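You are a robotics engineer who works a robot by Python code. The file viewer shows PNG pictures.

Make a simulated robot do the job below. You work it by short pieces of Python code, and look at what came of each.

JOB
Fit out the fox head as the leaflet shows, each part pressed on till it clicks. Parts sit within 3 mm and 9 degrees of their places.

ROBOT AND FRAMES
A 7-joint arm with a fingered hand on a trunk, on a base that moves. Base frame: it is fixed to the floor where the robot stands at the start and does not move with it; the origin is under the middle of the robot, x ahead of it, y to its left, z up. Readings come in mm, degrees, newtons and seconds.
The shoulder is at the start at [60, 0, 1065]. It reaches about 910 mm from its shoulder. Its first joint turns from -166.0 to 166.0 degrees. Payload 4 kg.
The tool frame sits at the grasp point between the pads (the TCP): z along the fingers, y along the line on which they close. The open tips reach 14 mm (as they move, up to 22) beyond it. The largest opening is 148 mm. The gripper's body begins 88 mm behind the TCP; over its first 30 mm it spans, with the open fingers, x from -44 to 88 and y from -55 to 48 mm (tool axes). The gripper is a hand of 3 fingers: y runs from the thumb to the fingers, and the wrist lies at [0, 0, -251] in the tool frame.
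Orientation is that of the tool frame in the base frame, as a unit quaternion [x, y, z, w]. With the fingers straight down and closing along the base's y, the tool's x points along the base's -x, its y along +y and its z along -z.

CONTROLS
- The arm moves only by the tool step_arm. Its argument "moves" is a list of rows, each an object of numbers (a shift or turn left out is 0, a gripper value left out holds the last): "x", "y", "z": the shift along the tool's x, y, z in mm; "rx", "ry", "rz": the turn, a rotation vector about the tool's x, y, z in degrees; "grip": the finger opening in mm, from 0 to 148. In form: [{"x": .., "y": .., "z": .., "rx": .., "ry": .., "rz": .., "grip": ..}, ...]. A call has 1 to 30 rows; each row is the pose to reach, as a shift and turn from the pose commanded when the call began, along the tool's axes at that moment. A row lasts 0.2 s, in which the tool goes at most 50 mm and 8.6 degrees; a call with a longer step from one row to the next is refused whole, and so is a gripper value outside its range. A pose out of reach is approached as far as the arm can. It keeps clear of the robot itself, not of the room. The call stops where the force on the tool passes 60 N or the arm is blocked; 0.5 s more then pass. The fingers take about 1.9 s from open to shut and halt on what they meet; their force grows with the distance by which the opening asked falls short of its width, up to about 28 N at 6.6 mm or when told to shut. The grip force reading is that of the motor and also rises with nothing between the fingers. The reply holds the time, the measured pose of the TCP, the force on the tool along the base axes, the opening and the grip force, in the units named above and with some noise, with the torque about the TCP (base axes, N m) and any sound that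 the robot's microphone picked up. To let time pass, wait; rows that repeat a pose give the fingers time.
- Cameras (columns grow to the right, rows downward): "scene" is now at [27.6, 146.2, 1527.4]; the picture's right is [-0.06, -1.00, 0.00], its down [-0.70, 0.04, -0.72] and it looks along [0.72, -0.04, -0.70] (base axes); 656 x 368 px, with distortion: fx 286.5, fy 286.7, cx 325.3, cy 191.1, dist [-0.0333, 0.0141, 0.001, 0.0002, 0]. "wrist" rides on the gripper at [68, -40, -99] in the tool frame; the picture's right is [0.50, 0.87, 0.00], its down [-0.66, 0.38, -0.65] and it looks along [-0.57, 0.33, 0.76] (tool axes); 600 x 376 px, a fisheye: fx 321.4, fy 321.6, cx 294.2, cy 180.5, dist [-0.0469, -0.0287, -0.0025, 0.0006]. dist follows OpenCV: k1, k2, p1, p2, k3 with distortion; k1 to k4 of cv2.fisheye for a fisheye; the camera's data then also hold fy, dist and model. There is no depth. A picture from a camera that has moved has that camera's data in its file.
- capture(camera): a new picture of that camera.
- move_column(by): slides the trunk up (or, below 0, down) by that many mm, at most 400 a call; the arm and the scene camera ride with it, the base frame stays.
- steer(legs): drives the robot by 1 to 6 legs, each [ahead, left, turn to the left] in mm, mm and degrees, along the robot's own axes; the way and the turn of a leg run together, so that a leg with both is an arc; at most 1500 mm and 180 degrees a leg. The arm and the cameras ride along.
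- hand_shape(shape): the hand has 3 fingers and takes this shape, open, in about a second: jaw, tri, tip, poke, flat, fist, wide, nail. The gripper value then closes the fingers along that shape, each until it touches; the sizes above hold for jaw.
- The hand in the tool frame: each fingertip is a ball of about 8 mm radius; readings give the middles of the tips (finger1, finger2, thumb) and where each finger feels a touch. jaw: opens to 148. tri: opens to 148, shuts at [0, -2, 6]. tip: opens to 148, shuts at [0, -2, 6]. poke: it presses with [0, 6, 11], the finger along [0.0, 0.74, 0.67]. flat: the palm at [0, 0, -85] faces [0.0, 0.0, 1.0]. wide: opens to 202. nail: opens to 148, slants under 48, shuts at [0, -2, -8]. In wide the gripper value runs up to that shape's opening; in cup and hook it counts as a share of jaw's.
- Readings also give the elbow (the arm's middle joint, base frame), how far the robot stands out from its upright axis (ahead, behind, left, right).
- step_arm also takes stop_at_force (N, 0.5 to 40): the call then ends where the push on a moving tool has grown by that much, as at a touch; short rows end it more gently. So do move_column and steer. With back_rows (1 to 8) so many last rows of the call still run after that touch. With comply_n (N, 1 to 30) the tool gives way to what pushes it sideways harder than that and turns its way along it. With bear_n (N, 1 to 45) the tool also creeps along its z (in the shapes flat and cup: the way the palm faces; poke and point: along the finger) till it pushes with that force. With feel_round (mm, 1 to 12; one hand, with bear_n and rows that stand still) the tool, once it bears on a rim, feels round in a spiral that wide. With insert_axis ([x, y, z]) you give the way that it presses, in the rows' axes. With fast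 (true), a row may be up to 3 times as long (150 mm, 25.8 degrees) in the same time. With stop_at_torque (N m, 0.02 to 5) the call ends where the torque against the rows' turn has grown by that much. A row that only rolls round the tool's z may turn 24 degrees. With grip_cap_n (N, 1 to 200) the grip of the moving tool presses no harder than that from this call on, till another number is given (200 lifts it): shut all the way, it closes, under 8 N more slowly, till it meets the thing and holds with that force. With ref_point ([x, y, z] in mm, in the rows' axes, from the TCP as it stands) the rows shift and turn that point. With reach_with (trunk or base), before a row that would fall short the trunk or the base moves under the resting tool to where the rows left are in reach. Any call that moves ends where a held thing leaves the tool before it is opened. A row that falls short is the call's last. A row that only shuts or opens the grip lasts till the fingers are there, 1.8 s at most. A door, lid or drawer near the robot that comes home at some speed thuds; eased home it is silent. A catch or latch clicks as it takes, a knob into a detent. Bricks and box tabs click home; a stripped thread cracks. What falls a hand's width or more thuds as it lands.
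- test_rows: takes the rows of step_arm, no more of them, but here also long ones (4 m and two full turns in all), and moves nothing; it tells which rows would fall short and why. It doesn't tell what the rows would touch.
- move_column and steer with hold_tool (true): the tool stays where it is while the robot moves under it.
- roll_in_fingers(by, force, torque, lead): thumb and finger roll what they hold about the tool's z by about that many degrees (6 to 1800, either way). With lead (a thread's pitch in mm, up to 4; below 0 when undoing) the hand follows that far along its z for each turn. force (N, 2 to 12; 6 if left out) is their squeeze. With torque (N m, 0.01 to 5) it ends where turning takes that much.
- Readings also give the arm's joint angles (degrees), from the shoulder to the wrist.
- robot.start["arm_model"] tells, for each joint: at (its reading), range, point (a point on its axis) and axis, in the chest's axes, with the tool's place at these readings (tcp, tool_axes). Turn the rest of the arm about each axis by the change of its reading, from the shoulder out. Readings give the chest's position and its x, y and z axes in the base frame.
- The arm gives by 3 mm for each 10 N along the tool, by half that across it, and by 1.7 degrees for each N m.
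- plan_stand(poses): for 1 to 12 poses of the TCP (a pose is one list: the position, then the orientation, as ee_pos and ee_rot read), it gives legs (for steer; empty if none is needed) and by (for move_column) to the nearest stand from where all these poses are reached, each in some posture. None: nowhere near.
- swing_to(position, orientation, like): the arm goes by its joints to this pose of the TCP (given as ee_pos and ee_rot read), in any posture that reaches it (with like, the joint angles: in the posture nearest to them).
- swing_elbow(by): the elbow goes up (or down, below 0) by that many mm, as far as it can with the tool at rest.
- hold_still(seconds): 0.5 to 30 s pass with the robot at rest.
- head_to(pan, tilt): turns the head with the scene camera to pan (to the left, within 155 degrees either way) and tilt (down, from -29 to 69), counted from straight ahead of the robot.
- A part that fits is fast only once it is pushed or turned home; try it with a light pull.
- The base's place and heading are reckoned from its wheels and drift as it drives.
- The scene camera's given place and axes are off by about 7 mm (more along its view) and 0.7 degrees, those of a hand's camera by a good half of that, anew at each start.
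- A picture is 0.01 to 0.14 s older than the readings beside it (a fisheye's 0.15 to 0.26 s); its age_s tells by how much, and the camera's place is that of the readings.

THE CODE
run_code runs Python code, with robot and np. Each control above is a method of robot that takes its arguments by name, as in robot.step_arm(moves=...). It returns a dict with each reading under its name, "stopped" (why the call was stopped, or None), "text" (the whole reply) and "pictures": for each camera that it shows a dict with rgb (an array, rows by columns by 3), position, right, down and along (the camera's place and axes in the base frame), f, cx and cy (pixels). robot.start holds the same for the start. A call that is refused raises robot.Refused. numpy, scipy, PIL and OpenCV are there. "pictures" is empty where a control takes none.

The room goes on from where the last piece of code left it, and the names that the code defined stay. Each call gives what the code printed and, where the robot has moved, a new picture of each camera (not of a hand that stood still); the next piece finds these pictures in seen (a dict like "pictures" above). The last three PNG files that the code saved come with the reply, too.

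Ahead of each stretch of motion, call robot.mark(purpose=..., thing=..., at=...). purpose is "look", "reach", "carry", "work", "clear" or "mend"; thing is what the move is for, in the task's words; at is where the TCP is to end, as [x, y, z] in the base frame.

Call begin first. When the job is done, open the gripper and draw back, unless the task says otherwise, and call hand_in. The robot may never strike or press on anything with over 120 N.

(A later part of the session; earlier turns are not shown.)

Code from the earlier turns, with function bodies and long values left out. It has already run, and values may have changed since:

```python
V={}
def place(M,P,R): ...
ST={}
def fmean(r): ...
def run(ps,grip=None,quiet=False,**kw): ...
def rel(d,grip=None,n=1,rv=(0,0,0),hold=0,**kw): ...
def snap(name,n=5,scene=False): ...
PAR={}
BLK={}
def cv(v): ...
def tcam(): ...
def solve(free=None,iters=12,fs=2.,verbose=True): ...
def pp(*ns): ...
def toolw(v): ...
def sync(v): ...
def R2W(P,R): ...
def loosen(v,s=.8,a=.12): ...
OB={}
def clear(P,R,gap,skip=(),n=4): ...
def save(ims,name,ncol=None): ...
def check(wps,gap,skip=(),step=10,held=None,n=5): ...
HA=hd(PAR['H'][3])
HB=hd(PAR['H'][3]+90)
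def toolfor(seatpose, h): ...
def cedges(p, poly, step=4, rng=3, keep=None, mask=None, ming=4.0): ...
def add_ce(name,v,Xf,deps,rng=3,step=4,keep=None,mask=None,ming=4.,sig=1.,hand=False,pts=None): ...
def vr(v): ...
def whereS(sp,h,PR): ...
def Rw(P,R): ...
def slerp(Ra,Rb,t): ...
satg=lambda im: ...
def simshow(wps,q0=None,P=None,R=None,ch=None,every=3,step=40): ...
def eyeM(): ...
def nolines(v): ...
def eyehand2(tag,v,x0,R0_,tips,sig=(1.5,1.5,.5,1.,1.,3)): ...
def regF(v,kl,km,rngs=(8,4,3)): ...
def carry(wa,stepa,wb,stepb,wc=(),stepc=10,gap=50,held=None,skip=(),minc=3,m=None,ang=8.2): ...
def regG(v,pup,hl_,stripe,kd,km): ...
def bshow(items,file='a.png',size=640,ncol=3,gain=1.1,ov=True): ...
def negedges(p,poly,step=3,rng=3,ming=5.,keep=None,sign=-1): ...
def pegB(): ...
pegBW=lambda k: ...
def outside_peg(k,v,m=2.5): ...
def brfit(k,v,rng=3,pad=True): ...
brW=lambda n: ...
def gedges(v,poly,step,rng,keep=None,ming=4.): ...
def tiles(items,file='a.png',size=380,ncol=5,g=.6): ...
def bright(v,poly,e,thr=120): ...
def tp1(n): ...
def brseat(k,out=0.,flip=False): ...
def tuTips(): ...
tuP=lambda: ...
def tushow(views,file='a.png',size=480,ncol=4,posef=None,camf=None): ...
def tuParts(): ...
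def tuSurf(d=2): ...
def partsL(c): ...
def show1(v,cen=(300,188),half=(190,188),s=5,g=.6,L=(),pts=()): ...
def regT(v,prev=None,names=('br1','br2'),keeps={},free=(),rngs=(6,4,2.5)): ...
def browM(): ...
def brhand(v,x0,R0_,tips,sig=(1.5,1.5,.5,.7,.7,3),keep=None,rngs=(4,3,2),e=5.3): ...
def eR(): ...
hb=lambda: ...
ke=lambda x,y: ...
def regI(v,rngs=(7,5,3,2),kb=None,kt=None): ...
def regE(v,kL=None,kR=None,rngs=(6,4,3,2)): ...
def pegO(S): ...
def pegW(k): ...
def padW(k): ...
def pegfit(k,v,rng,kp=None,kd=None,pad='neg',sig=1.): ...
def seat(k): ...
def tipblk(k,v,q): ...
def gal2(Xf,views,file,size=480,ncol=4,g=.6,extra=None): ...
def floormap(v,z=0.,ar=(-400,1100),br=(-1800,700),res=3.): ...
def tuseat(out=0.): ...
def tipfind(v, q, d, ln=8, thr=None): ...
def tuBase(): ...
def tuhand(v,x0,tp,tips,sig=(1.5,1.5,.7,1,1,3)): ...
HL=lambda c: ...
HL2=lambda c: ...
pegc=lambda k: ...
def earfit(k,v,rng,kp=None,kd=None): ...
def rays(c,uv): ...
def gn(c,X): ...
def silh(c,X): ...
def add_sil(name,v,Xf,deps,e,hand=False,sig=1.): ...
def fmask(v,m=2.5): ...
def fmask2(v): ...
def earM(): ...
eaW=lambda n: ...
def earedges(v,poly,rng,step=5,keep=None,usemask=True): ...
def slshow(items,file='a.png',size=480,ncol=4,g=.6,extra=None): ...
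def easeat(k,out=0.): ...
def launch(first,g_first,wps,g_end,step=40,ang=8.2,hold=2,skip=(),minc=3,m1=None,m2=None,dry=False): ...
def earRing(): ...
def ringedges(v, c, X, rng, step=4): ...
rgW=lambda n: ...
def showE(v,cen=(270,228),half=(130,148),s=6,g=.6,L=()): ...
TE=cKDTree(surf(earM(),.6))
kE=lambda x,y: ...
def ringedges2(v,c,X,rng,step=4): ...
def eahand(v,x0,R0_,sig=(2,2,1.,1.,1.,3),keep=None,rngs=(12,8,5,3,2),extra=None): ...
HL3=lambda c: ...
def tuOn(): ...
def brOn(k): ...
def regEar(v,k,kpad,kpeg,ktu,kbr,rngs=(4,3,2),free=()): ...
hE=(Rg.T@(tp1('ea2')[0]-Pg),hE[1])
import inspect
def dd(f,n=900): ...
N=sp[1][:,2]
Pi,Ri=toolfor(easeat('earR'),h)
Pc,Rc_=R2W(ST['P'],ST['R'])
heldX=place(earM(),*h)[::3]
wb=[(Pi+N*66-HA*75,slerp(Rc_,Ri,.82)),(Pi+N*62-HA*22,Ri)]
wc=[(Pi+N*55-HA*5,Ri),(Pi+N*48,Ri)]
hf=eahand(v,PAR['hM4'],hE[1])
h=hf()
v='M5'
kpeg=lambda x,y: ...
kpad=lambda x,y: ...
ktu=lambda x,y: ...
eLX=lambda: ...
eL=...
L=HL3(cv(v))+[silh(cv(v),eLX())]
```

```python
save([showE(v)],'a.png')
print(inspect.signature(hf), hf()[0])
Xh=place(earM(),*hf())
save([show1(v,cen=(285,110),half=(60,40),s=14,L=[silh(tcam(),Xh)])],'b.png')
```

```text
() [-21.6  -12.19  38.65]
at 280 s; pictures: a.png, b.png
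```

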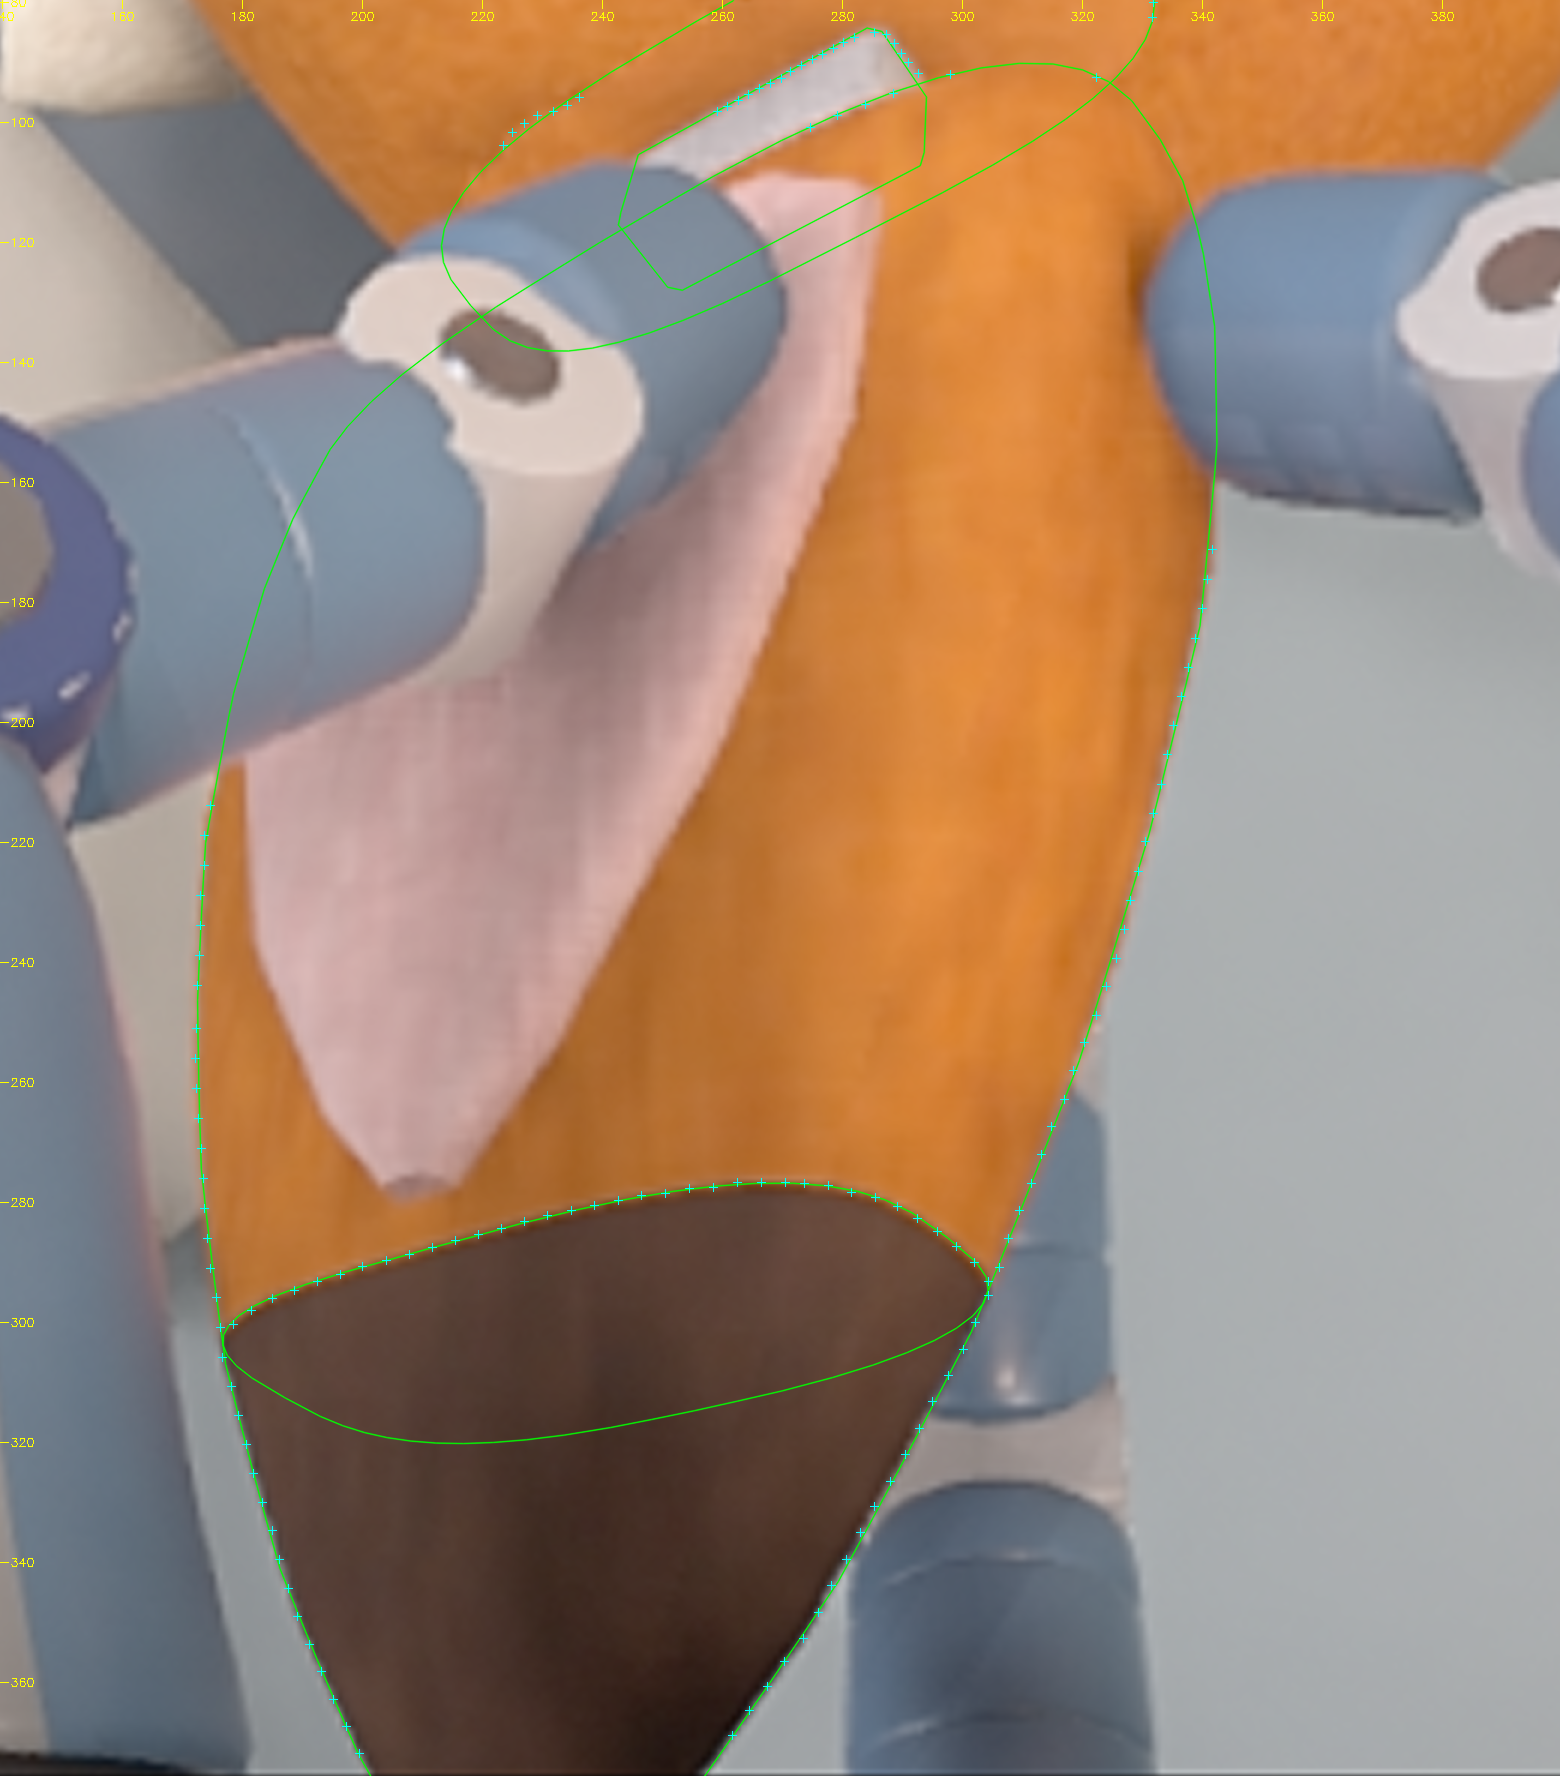

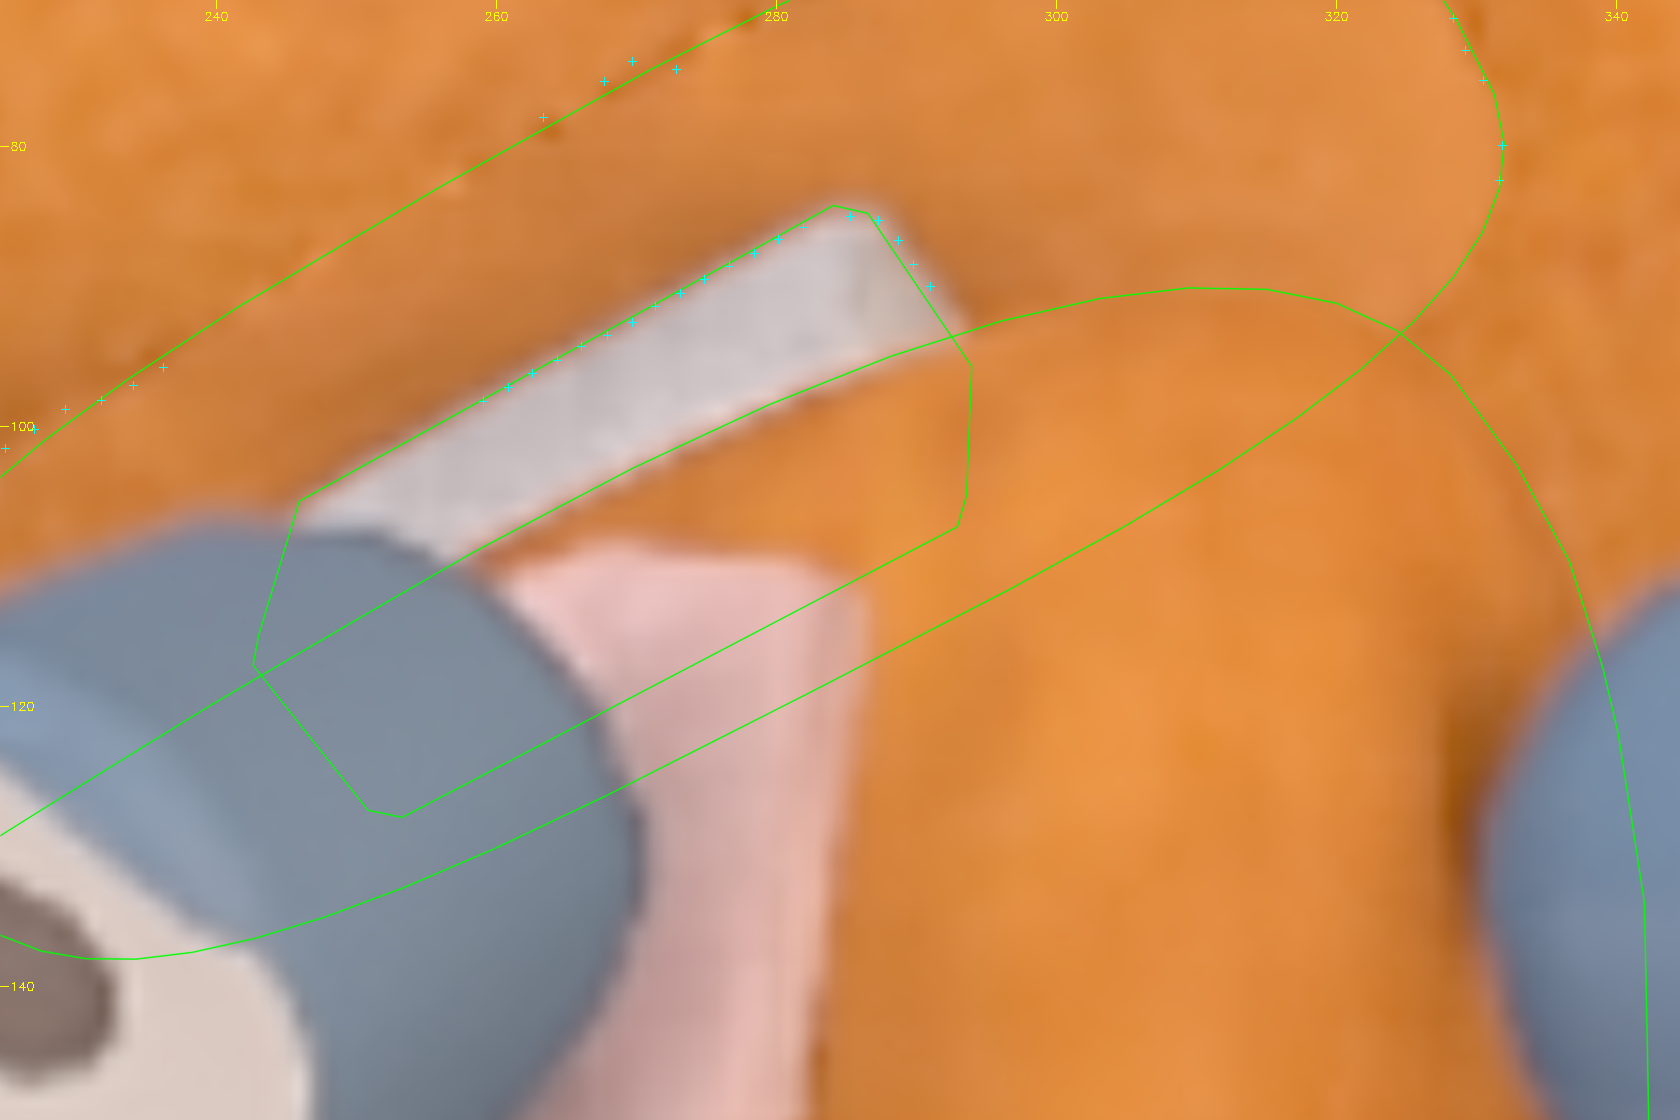

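```python
PAR['hM5'][:]=0.6*PAR['hM5']+0.4*PAR['hM4']
h=hf(); print(h[0])
sync(v)
Pi,Ri=toolfor(easeat('earR'),h)
ps=[Rw(Pi+N*d,Ri) for d in (40,31,24,20,18.5,18.5,18.5)]
robot.mark(purpose='carry',thing='right ear',at=[float(x) for x in ps[-1][0]])
r=run(ps)
v='M6'; snap(v); loosen(v)
hf=eahand(v,PAR['hM5'],hE[1],sig=(.6,.6,.5,.5,.5,.8)); h=hf()
L=HL3(cv(v))+[silh(cv(v),eLX()),silh(tcam(),place(earM(),*h))]
save([show1(v,cen=(335,90),half=(190,90),s=5,L=L)],'a.png')
whereS(easeat('earR'),h,toolw(v))
```

```text
[-21.54 -12.15  38.67]
{'stopped': None, 'ee_pos': [894.7, -160.4, 1142.2], 'ee_rot': [0.427, 0.87, 0.202, -0.142], 'ft_force': [0.4, 0.5, -0.7], 'ft_torque': [-0.01, 0.0, 0.04], 'finger_gap': 32.0, 'gripper_force': 9.0, 'joint angles': [-4.1, 45.1, -27.1, 55.5, 46.1, 92.4, -48.2], 'elbow': [590.5, -235.9, 1364.8]}
['mean force: [0.22, -0.02, -0.45]', 'touch: [[13.8, 5.4, 6.7], [-17.4, 5.8, 5.1], [-2.7, -18.4, 6.2]]', "joints allow a turn about the tool's z of: [220.0, -130.0]"]
err [-0.14 -0.8  -0.05] [-0.06 -0.25 -0.07] tips [[17.8, 10.3, 5.1], [-20.6, 11.1, 5.1], [0.5, -24.8, 5.0]]
hM6 [-21.87 -12.62  38.47  -0.66   0.18  -1.85] +- [0.18 0.13 0.13 0.1  0.14 0.25]
{'sl_held_': (86, 0.4), 'sl_heldr_': (36, 0.3)}
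tips [6.9 5.1 5.6] [[46.1, -1.8, 33.0], [12.6, -20.6, 33.1], [14.3, 21.0, 33.5]]
part in seat frame [-0.85  0.27 18.89] rot [-0.6   0.84  0.48]
at 281 s; pictures: scene, wrist, a.png
```

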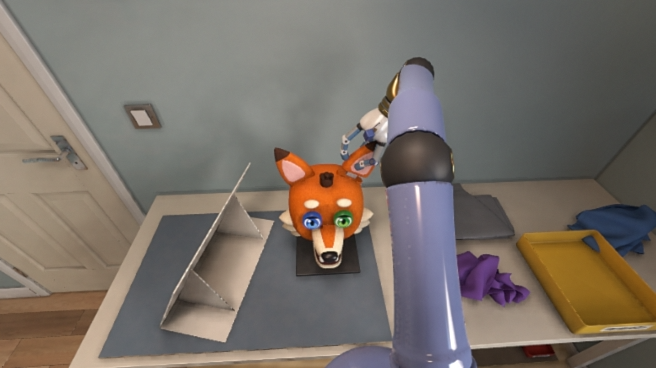

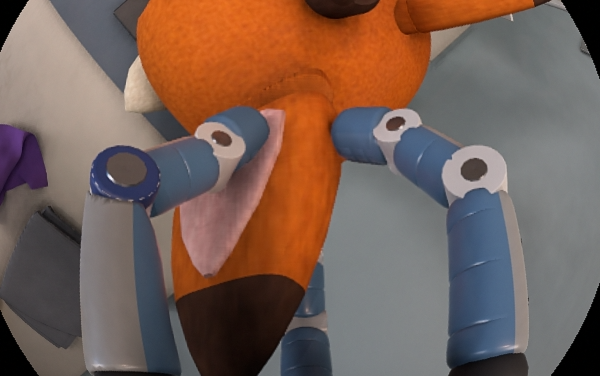

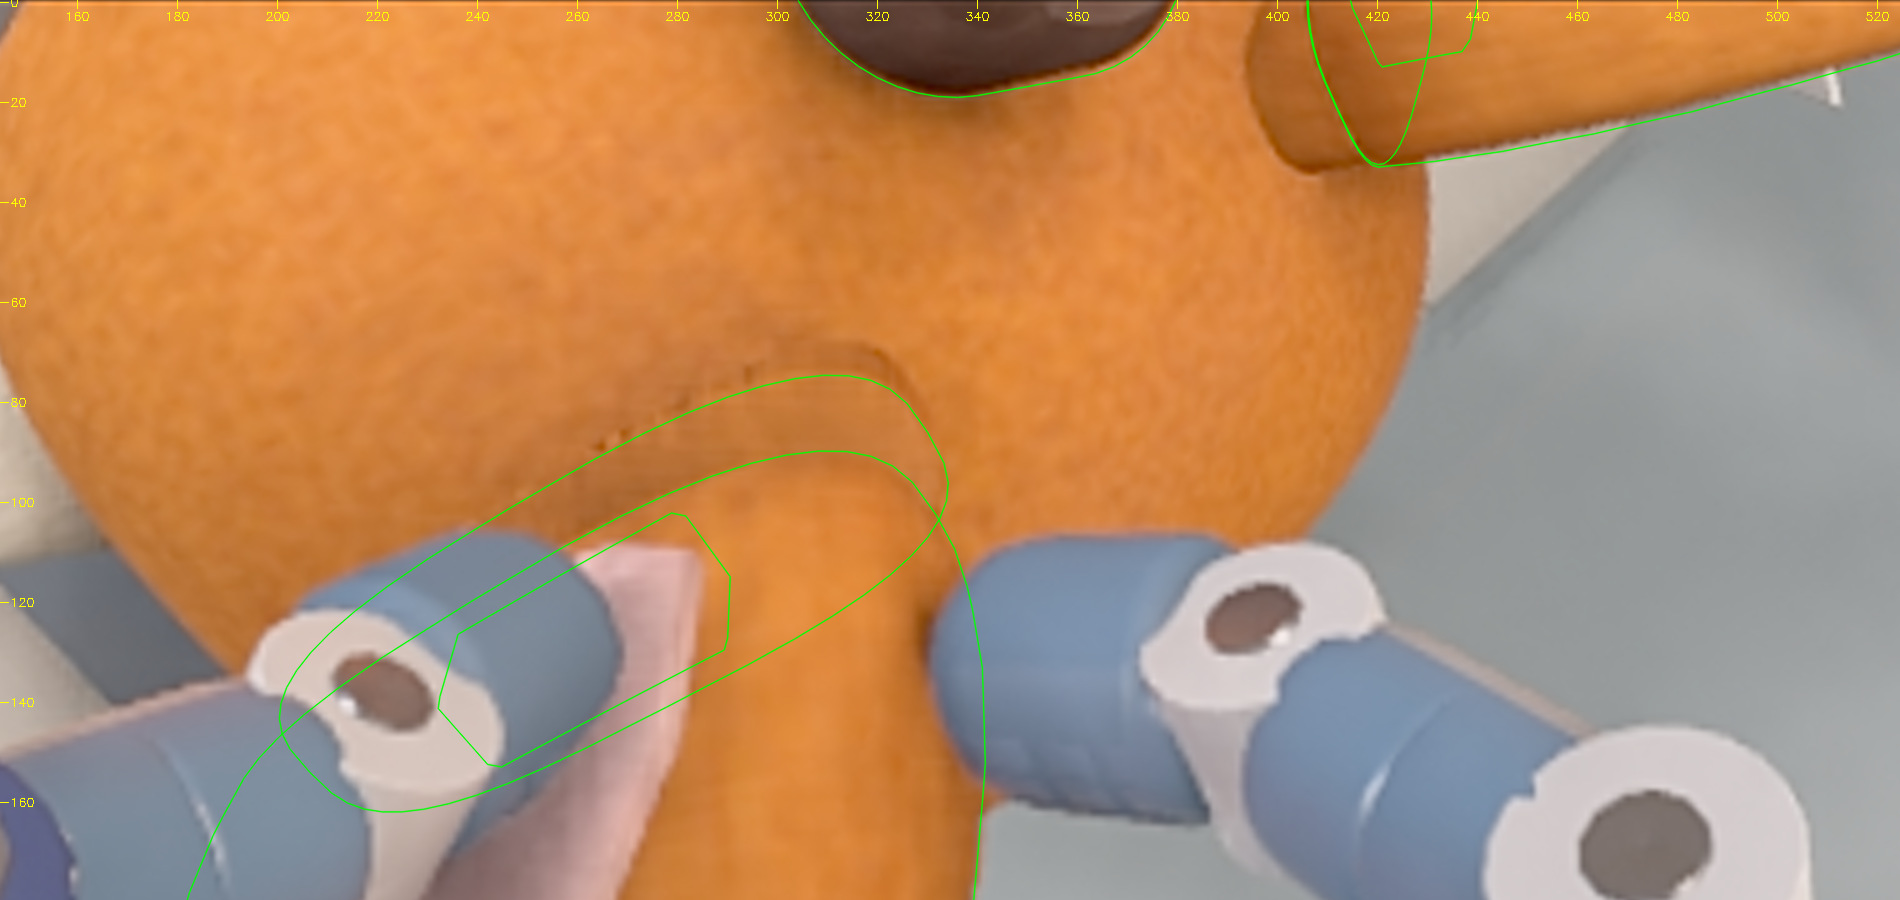

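```python
kpad=lambda x,y: (x>280 and y<92)
tb=lambda: place(tuBase() if callable(tuBase) else tuBase,*tuOn())
def regR(v,kpad,rngs=(3,2,2),ymin=2):
    for rng in rngs:
        if kpad is not False: earfit('earR',v,rng,False,kpad)
        add_sil('tuft',v,tb,['tuF'],gedges(v,silh(cv(v),tb()),3,rng,lambda x,y:y>2))
        eL=cedges(V[v]['p'],silh(cv(v),eLX()),4,rng,lambda x,y: 436<x<535 and y>2,None,6.)
        add_sil('earLon',v,eLX,['H'],eL)
        solve(['v'+v],verbose=False)
    pp('v'+v); vr(v); return eL
eL=regR(v,kpad)
L=HL3(cv(v))+[silh(cv(v),eLX()),silh(tcam(),place(earM(),*h))]
save([show1(v,cen=(390,60),half=(150,60),s=6,L=L,pts=list(eL))],'a.png')
whereS(easeat('earR'),h,toolw(v))
print(toolw(v)[0]-R2W(ST['P'],ST['R'])[0])
for k in ('K4','K5','K6','K7'):
    print(k,PAR['v'+k],PAR['h'+k])
```

```text
vM6 [ 0.29  0.41  0.15 -0.03  0.03 -0.03] +- [0.34 0.38 0.58 0.11 0.11 0.08]
{'sl_held_M6': 0.4, 'sl_heldr_M6': 0.3, 'ce_earRpad_M6': 0.2, 'sl_tuft_M6': 0.2, 'sl_earLon_M6': 0.2}
part in seat frame [-0.8  -0.32 19.08] rot [-0.62  0.86  0.53]
[0.57 0.06 0.2 ]
K4 [ 1.91 -1.11 -3.1  -0.04  0.16 -0.11] [-21.88 -12.74  38.91   0.12  -0.34  -0.85]
K5 [ 1.02 -0.02 -2.42 -0.04 -0.   -0.01] [-22.03 -12.85  39.04  -0.01  -0.24  -0.99]
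K6 [ 1.69 -2.01 -2.65 -0.1   0.17 -0.19] [-22.28 -13.16  38.33   0.08  -0.26  -0.45]
K7 [ 1.15 -2.12 -1.74 -0.13  0.19 -0.18] [-22.28 -13.12  38.94  -0.03  -0.43  -0.61]
at 281 s; pictures: a.png
```

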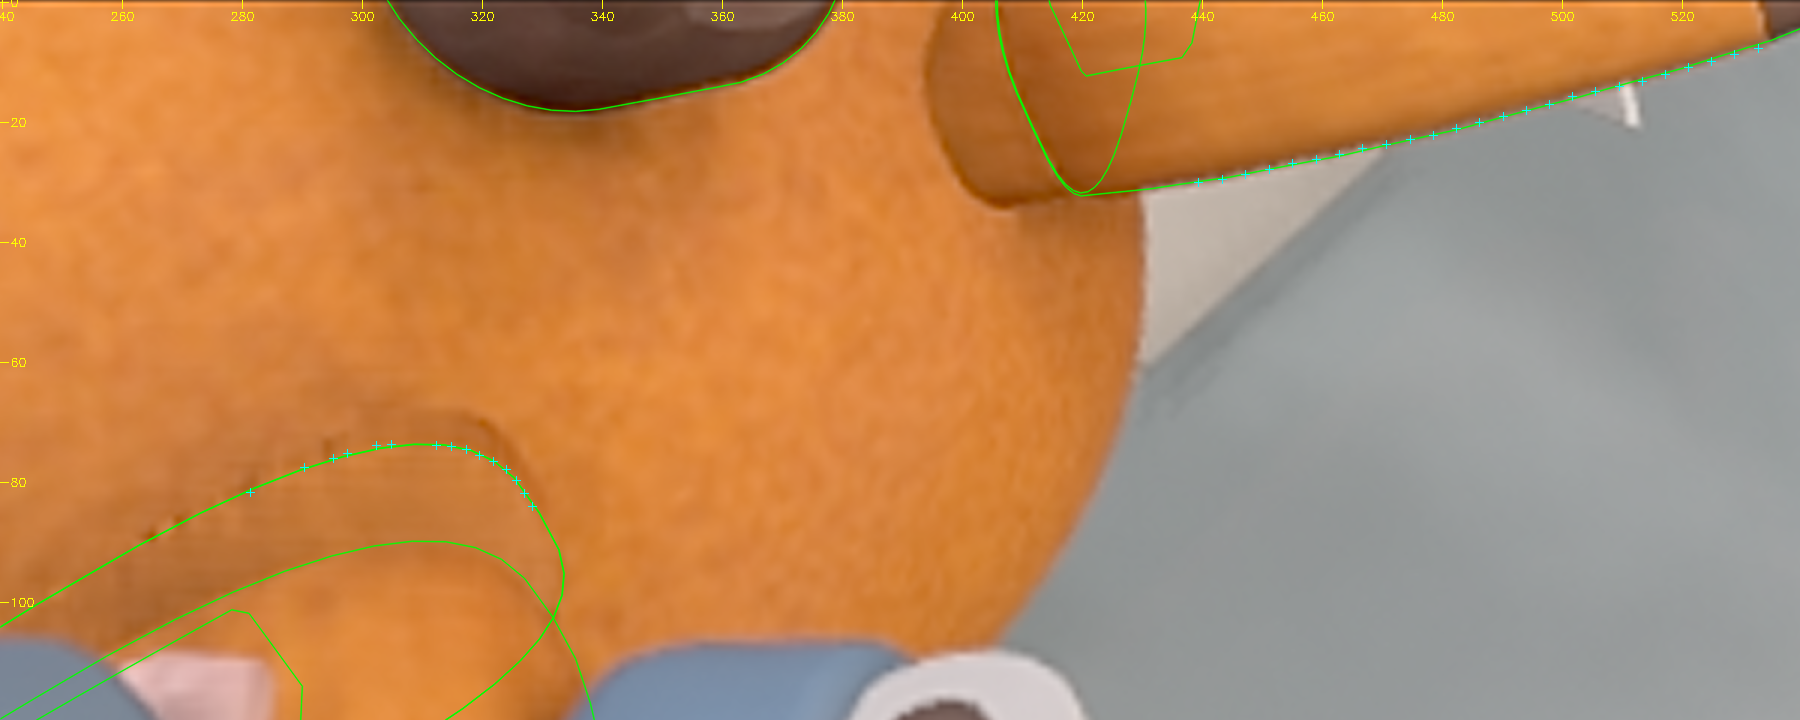

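```python
sync(v)
Pi,Ri=toolfor(easeat('earR'),h)
ps=[Rw(Pi+N*d,Ri) for d in (17.5,15.3,13.5,11.7,9.5,7,4.7,2.7,1,-.4,-1.6,-2.6,-3.5)]
robot.mark(purpose='work',thing='right ear',at=[float(x) for x in Rw(Pi,Ri)[0]])
r=run(ps,stop_at_force=9)
print(r['text'])
v='M7'; snap(v); loosen(v)
hf=eahand(v,PAR['hM6'],hE[1],sig=(.8,.8,1.5,.8,.8,1)); h7=hf()
eL=regR(v,False,rngs=(5,3,2))
whereS(easeat('earR'),h7,toolw(v))
L=HL3(cv(v))+[silh(cv(v),eLX()),silh(tcam(),place(earM(),*h7))]
save([show1(v,cen=(335,90),half=(190,90),s=5,L=L),show1(v,cen=(335,90),half=(190,90),s=5)],'a.png',1)
```

```text
{'stopped': None, 'ee_pos': [893.1, -150.4, 1126.4], 'ee_rot': [0.429, 0.867, 0.205, -0.15], 'ft_force': [0.4, -1.6, 7.1], 'ft_torque': [-0.01, 0.01, 0.02], 'finger_gap': 32.5, 'gripper_force': 12.2, 'joint angles': [-4.7, 45.8, -26.3, 57.4, 46.6, 90.5, -48.5], 'elbow': [591.5, -230.6, 1363.6]}
['touch: [[13.2, 6.2, 6.2], [-16.6, 6.7, 4.6], [-3.1, -19.1, 5.5]]', "joints allow a turn about the tool's z of: [220.0, -130.0]", 'heard: snap']
err [ 0.15 -1.72  3.24] [-0.   -0.18  0.12] tips [[16.9, 9.8, 6.2], [-18.8, 10.8, 4.5], [-0.1, -23.0, 5.1]]
time_s: 284.2
ee_pos: [893.1, -150.4, 1126.4]
ee_rot: [0.429, 0.867, 0.205, -0.15]
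ft_force: [0.4, -1.6, 7.1]
ft_torque: [-0.01, 0.01, 0.02]
finger_gap: 32.5
gripper_force: 12.2
shape: jaw
fingertips: [[16.9, 9.8, 6.2], [-18.8, 10.8, 4.5], [-0.1, -23.0, 5.1]]
touch: [[13.2, 6.2, 6.2], [-16.6, 6.7, 4.6], [-3.1, -19.1, 5.5]]
joint angles: [-4.7, 45.8, -26.3, 57.4, 46.6, 90.5, -48.5]
elbow: [591.5, -230.6, 1363.6]
joints allow a turn about the tool's z of: [220.0, -130.0]
trunk travel left (down, up): [-588.0, 2.0]
robot x, y, heading: [270.1, -288.7, 8.7]
stands out: [695.0, 348.0, 328.0, 311.0]
chest position: [271.5, -288.1, 1152.8]
chest axes: [[0.9885, 0.1512, 0.0003], [-0.1512, 0.9885, 0.0002], [-0.0003, -0.0002, 1.0]]
head pan, tilt: [-3.2, 44.2]
heard: snap
hM7 [-20.39 -12.81  37.57  -0.43   1.27  -2.38] +- [0.3  0.21 0.14 0.14 0.17 0.29]
{'sl_held_': (78, 0.4), 'sl_heldr_': (35, 0.3)}
tips [4.7 4.5 3.1] [[44.2, -2.6, 30.4], [13.1, -20.1, 32.9], [14.0, 18.6, 32.1]]
vM7 [-0.07 -0.26  0.17  0.02 -0.01 -0.  ] +- [0.31 0.39 0.62 0.11 0.11 0.09]
{'sl_held_M7': 0.4, 'sl_heldr_M7': 0.3, 'sl_tuft_M7': 0.3, 'sl_earLon_M7': 0.2}
part in seat frame [1.33 0.99 0.75] rot [ 0.66 -0.81  0.71]
at 284 s; pictures: scene, wrist, a.png
```

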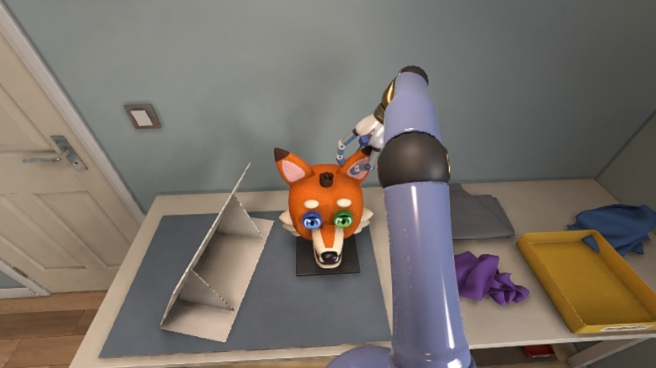

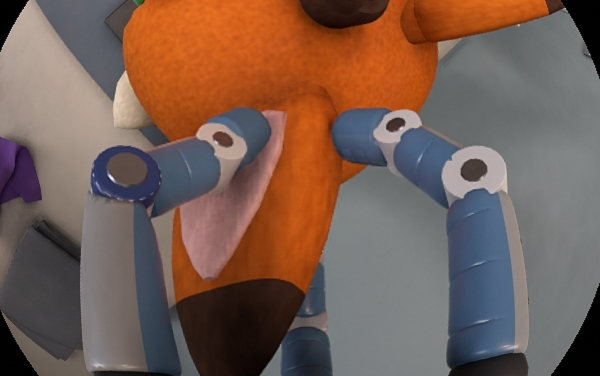

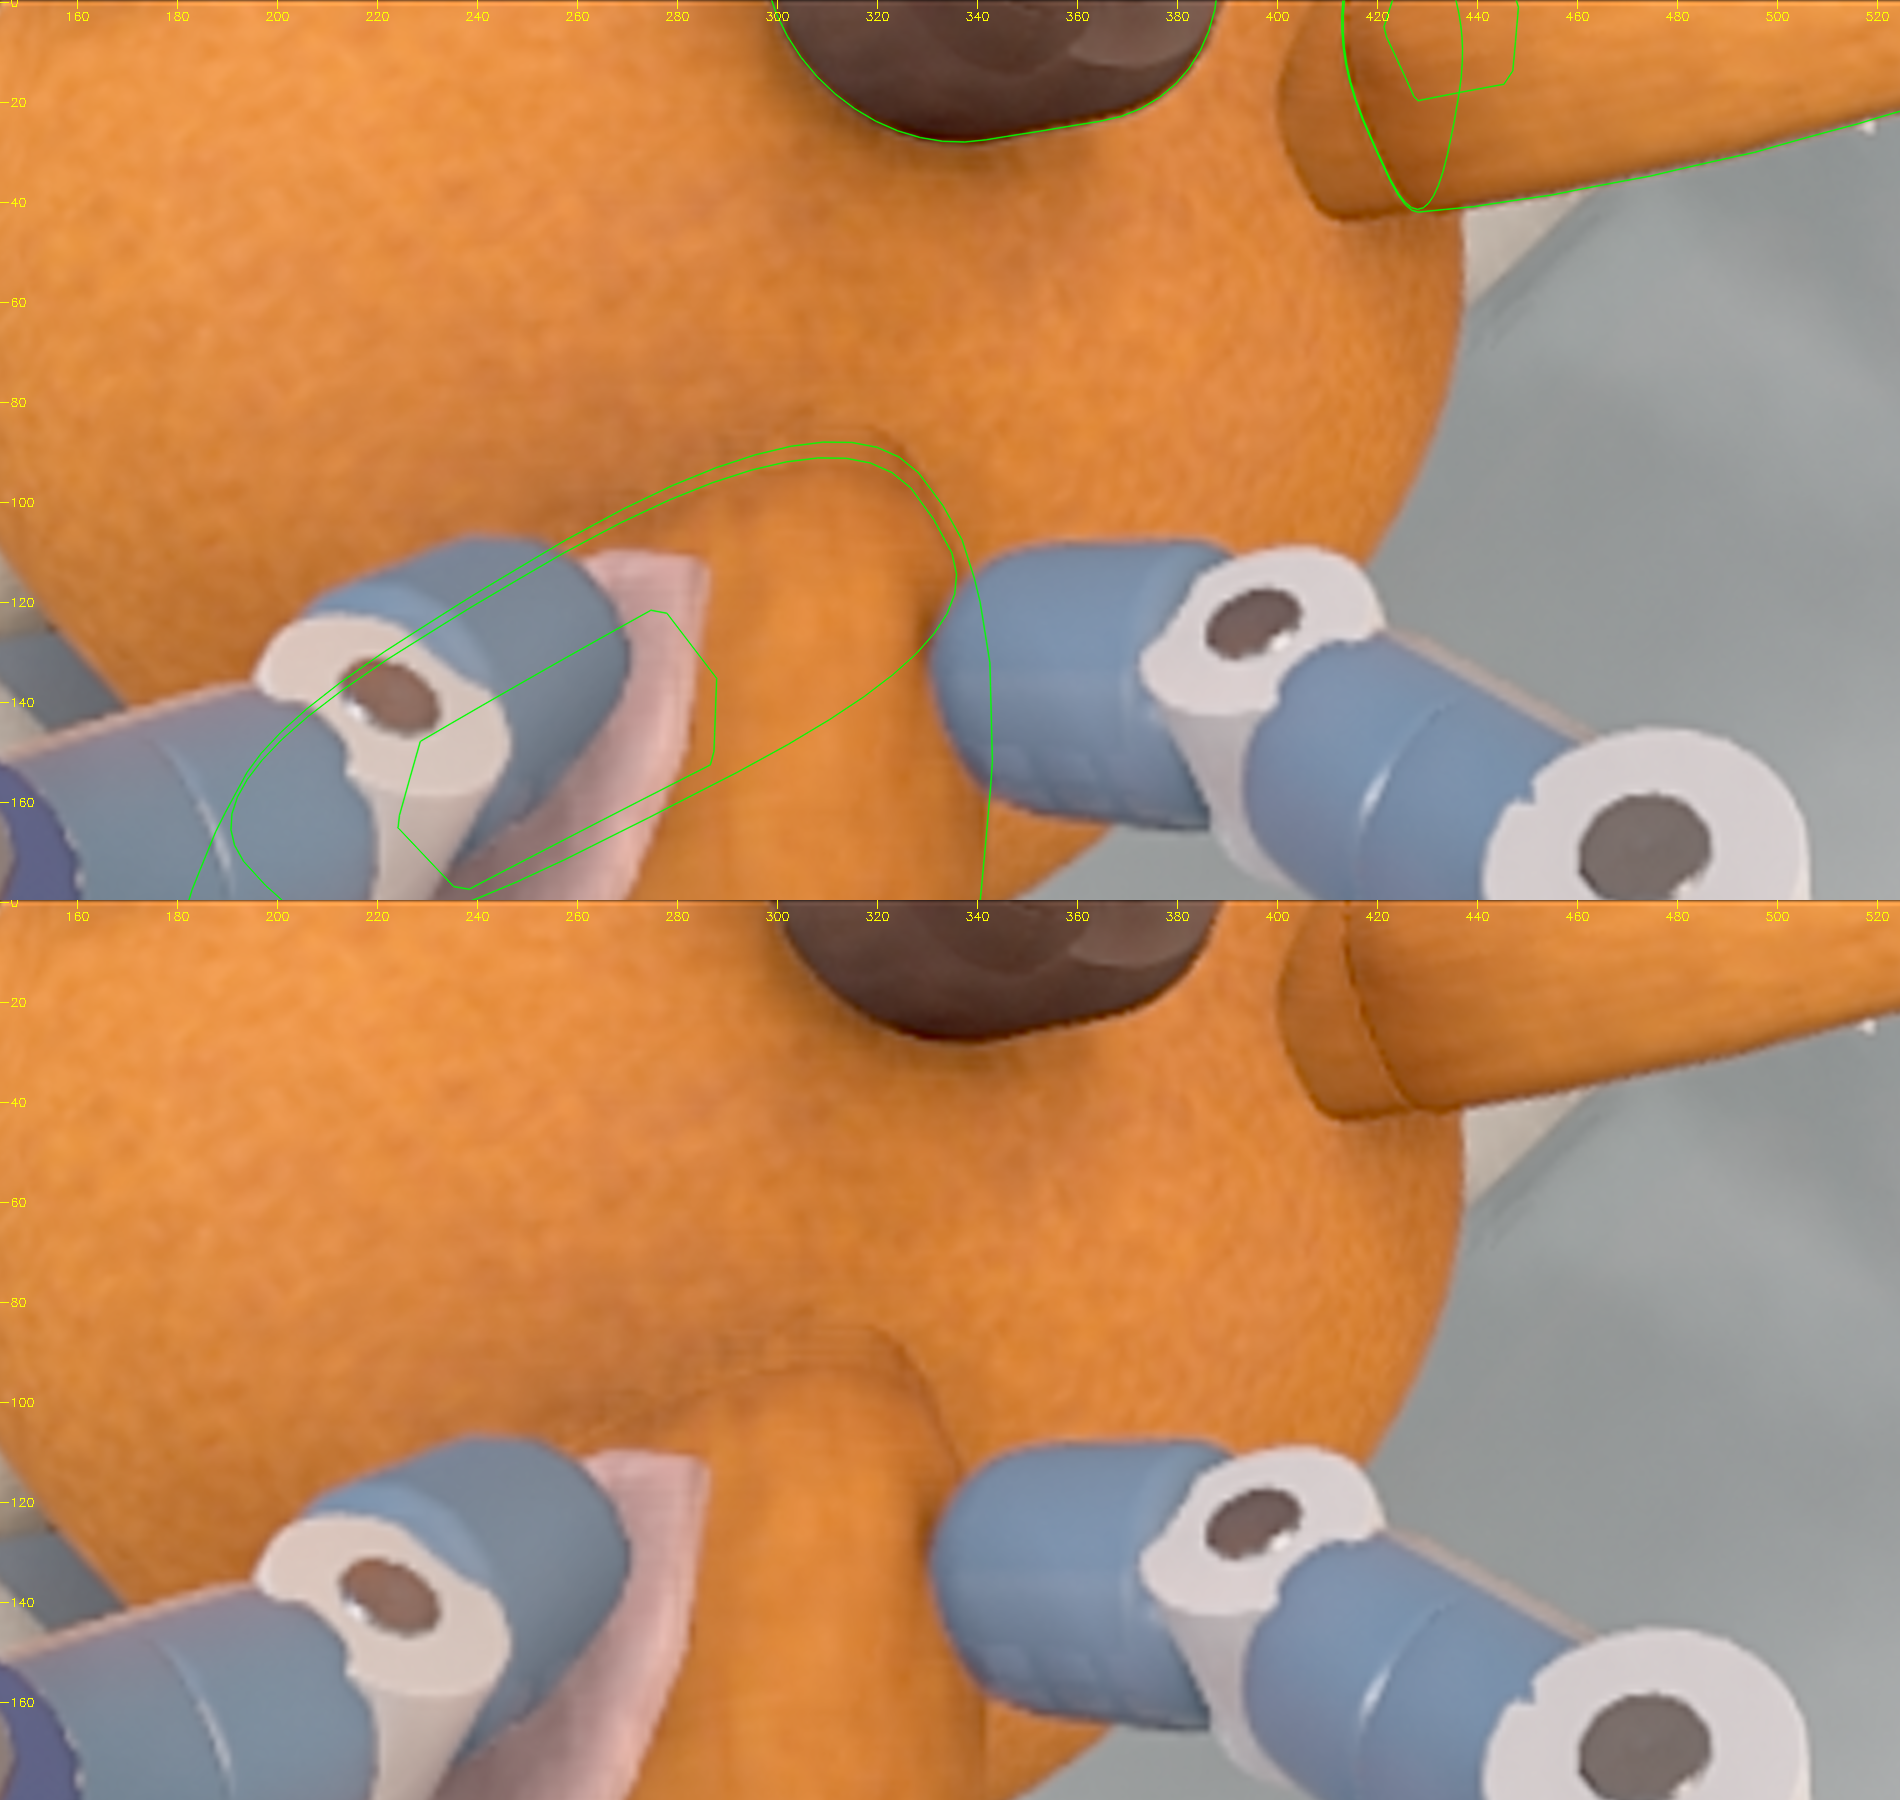

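```python
robot.mark(purpose='work',thing='right ear',at=[float(x) for x in ST['P']+N*5.4])
r=rel(N*5.4,n=3,hold=3)
F=fmean(r); print(F, 'along N',F@N, r.get('heard'))
v='M8'; snap(v); loosen(v)
hf=eahand(v,PAR['hM7'],hE[1],sig=(.8,.8,1.5,.8,.8,1)); h8=hf()
eL=regR(v,False,rngs=(5,3,2))
whereS(easeat('earR'),h8,toolw(v))
```

```text
{'stopped': None, 'ee_pos': [894.1, -150.7, 1127.1], 'ee_rot': [0.429, 0.867, 0.204, -0.151], 'ft_force': [-1.0, 1.8, -2.2], 'ft_torque': [0.04, 0.05, -0.05], 'finger_gap': 31.6, 'gripper_force': 12.2, 'joint angles': [-4.5, 45.9, -26.2, 57.1, 46.5, 90.9, -48.3], 'elbow': [592.0, -232.3, 1365.1]}
['mean force: [-0.72, 1.34, -0.99]', 'touch: [[13.9, 6.0, 5.8], [-17.5, 5.4, 6.3], [-3.0, -19.0, 6.0]]', "joints allow a turn about the tool's z of: [220.0, -130.0]"]
err [ 0.68  0.36 -1.08] [-0.02 -0.02  0.09] tips [[18.5, 10.0, 5.4], [-19.8, 9.8, 5.3], [-0.1, -23.0, 5.1]]
[-0.72  1.34 -0.99] along N -1.5750596952102291 None
hM8 [-20.16 -13.16  38.68  -0.44   1.34  -2.45] +- [0.28 0.21 0.14 0.14 0.17 0.29]
{'sl_held_': (80, 0.4), 'sl_heldr_': (35, 0.3)}
tips [6.5 4.5 2.7] [[45.8, -2.5, 32.2], [11.7, -20.0, 33.2], [14.0, 18.2, 33.2]]
vM8 [ 0.08 -0.57  0.07  0.05  0.01 -0.05] +- [0.31 0.4  0.63 0.11 0.11 0.09]
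{'sl_held_M8': 0.4, 'sl_heldr_M8': 0.3, 'sl_tuft_M8': 0.2, 'sl_earLon_M8': 0.2}
part in seat frame [1.44 1.31 0.77] rot [ 0.83 -0.9   0.68]
at 286 s; pictures: scene, wrist
```

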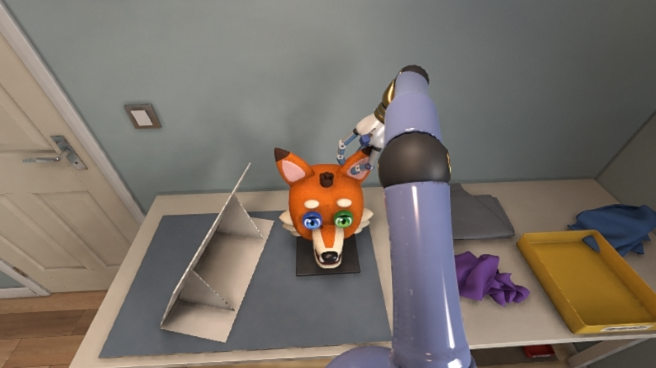

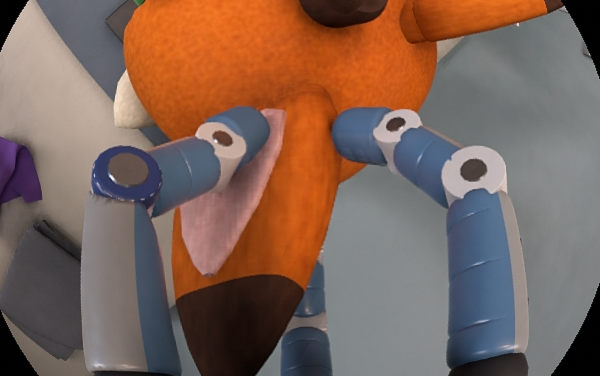

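```python
robot.mark(purpose='work',thing='right ear',at=[float(x) for x in ST['P']+N*0.9])
print(ST['P'])
r=rel(N*0.9,n=1,hold=3)
F=fmean(r); print(F, 'along N',F@N, r.get('heard'))
v='M9'; snap(v); loosen(v)
hf=eahand(v,PAR['hM8'],hE[1],sig=(.8,.8,1.5,.8,.8,1)); h9=hf()
eL=regR(v,False,rngs=(5,3,2))
whereS(easeat('earR'),h9,toolw(v))
```

```text
[ 893.37 -150.73 1127.43]
{'stopped': None, 'ee_pos': [894.3, -150.5, 1127.5], 'ee_rot': [0.429, 0.867, 0.205, -0.151], 'ft_force': [-0.8, 2.1, -4.6], 'ft_torque': [0.03, -0.03, -0.02], 'finger_gap': 31.6, 'gripper_force': 11.8, 'joint angles': [-4.5, 45.9, -26.1, 57.0, 46.5, 90.9, -48.3], 'elbow': [592.0, -232.3, 1365.1]}
['mean force: [-1.11, 2.21, -3.78]', 'touch: [[13.1, 6.6, 5.5], [-17.3, 6.4, 5.7], [-2.7, -18.5, 5.7]]', "joints allow a turn about the tool's z of: [220.0, -130.0]"]
err [ 0.52  0.83 -1.02] [-0.02  0.    0.02] tips [[16.9, 9.7, 4.1], [-19.8, 9.8, 5.3], [0.0, -23.8, 5.3]]
[-1.11  2.21 -3.78] along N -4.452396232912805 None
hM9 [-20.16 -13.55  38.86  -0.42   1.39  -2.57] +- [0.26 0.2  0.14 0.13 0.16 0.28]
{'sl_held_': (81, 0.4), 'sl_heldr_': (35, 0.3)}
tips [5.5 4.8 3.1] [[44.4, -3.4, 33.7], [11.9, -20.4, 33.4], [14.0, 18.6, 33.1]]
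vM9 [ 0.09 -0.68 -0.24  0.05  0.   -0.  ] +- [0.31 0.4  0.63 0.11 0.11 0.09]
{'sl_held_M9': 0.4, 'sl_heldr_M9': 0.3, 'sl_tuft_M9': 0.2, 'sl_earLon_M9': 0.2}
part in seat frame [1.56 1.28 0.4 ] rot [ 0.88 -0.94  0.77]
at 287 s; pictures: scene, wrist
```

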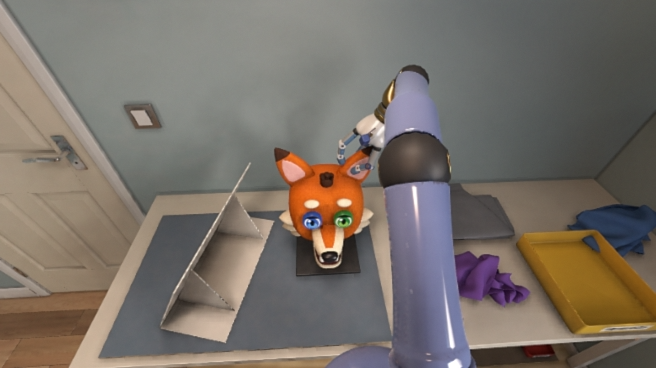

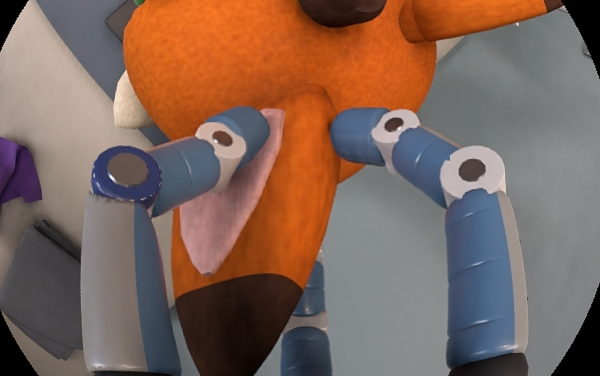

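```python
from scipy.spatial import cKDTree
Pn,Rn=R2W(ST['P'],ST['R'])
Pa,Ra=toolw('M9')
print(Pn,Pa,type(OB['earOnL']),OB['earOnL'].data.shape,TE.data.shape)
pose9=(Pa+Ra@h9[0],Ra@h9[1])
OB['earOnR']=cKDTree(place(TE.data,*pose9))
for k in ('peg_earR',): OB.pop(k,None)
first=[(Pn+N*d,Rn) for d in (-2.0,-2.0,9.5,29.5,57,87)]
g1=[44,54,58,60,60,60]
for p,g in zip(first,g1): print(clear(p[0],p[1],g,n=2))
Rend=slerp(Rn,Rc_,0.25)
wps=[(Pn+N*102-HA*30,Rn),(Pn+N*100-HA*85-HB*15,slerp(Rn,Rend,.3)),(np.array([715,-290,1200.]),Rend)]
launch(first,g1,wps,60,step=44,minc=.5,dry=True)
simshow([Rw(*x) for x in first[-1:]+wps],every=1)
```

```text
[ 894.64 -154.64 1128.21] [ 894.48 -153.33 1127.15] <class 'scipy.spatial._ckdtree.cKDTree'> (6716, 3) (98073, 3)
[(-0.8, 'earOnR', 'th0'), (24.7, 'skull', 'th0')]
[(3.7, 'earOnR', 'th0'), (24.7, 'skull', 'th0')]
[(6.2, 'earOnR', 'th0'), (36.1, 'skull', 'th0')]
[(9.1, 'earOnR', 'th0'), (56.1, 'skull', 'th0')]
[(13.2, 'earOnR', 'th0'), (82.2, 'tuftOn', 'f10')]
[(21.0, 'earOnR', 'th0'), (108.8, 'tuftOn', 'f10')]
6 7 clear [(-0.8, 'earOnR', 'th0'), (3.7, 'earOnR', 'th0'), (6.2, 'earOnR', 'th0'), (9.1, 'earOnR', 'th0'), (13.2, 'earOnR', 'th0'), (21.0, 'earOnR', 'th0'), (9.4, 'earOnR', 'f20'), (38.6, 'earOnR', 'f20'), (76.2, 'earOnR', 'f20')] [(114.8, 'earOnR', 'f20'), (148.8, 'earOnR', 'f21')]
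end [ -3.  13. -31.  93.  24.  91. -78.] [ 441. -274. 1473.]
every row is in reach
    0 [ 896. -170. 1161.] [ -2.  46. -27.  50.  47.  97. -46.] [ 596. -247. 1362.] 
    1 [ 894. -187. 1190.] [  1.  46. -27.  45.  47. 102. -45.] [ 597. -259. 1362.] 
    2 [ 876. -203. 1209.] [  1.  42. -28.  49.  46. 103. -47.] [ 582. -263. 1380.] 
    3 [ 845. -218. 1215.] [ -0.  36. -28.  59.  42. 101. -53.] [ 553. -261. 1408.] 
    4 [ 812. -234. 1213.] [ -2.  29. -29.  69.  37.  98. -60.] [ 524. -261. 1431.] 
    5 [ 779. -251. 1209.] [ -3.  24. -30.  78.  33.  96. -67.] [ 496. -263. 1448.] 
    6 [ 746. -268. 1205.] [ -3.  18. -30.  86.  29.  93. -73.] [ 468. -268. 1462.] 
    7 [ 713. -286. 1200.] [ -4.  13. -31.  93.  24.  91. -78.] [ 441. -274. 1473.]
at 287 s; pictures: scene, wrist
```

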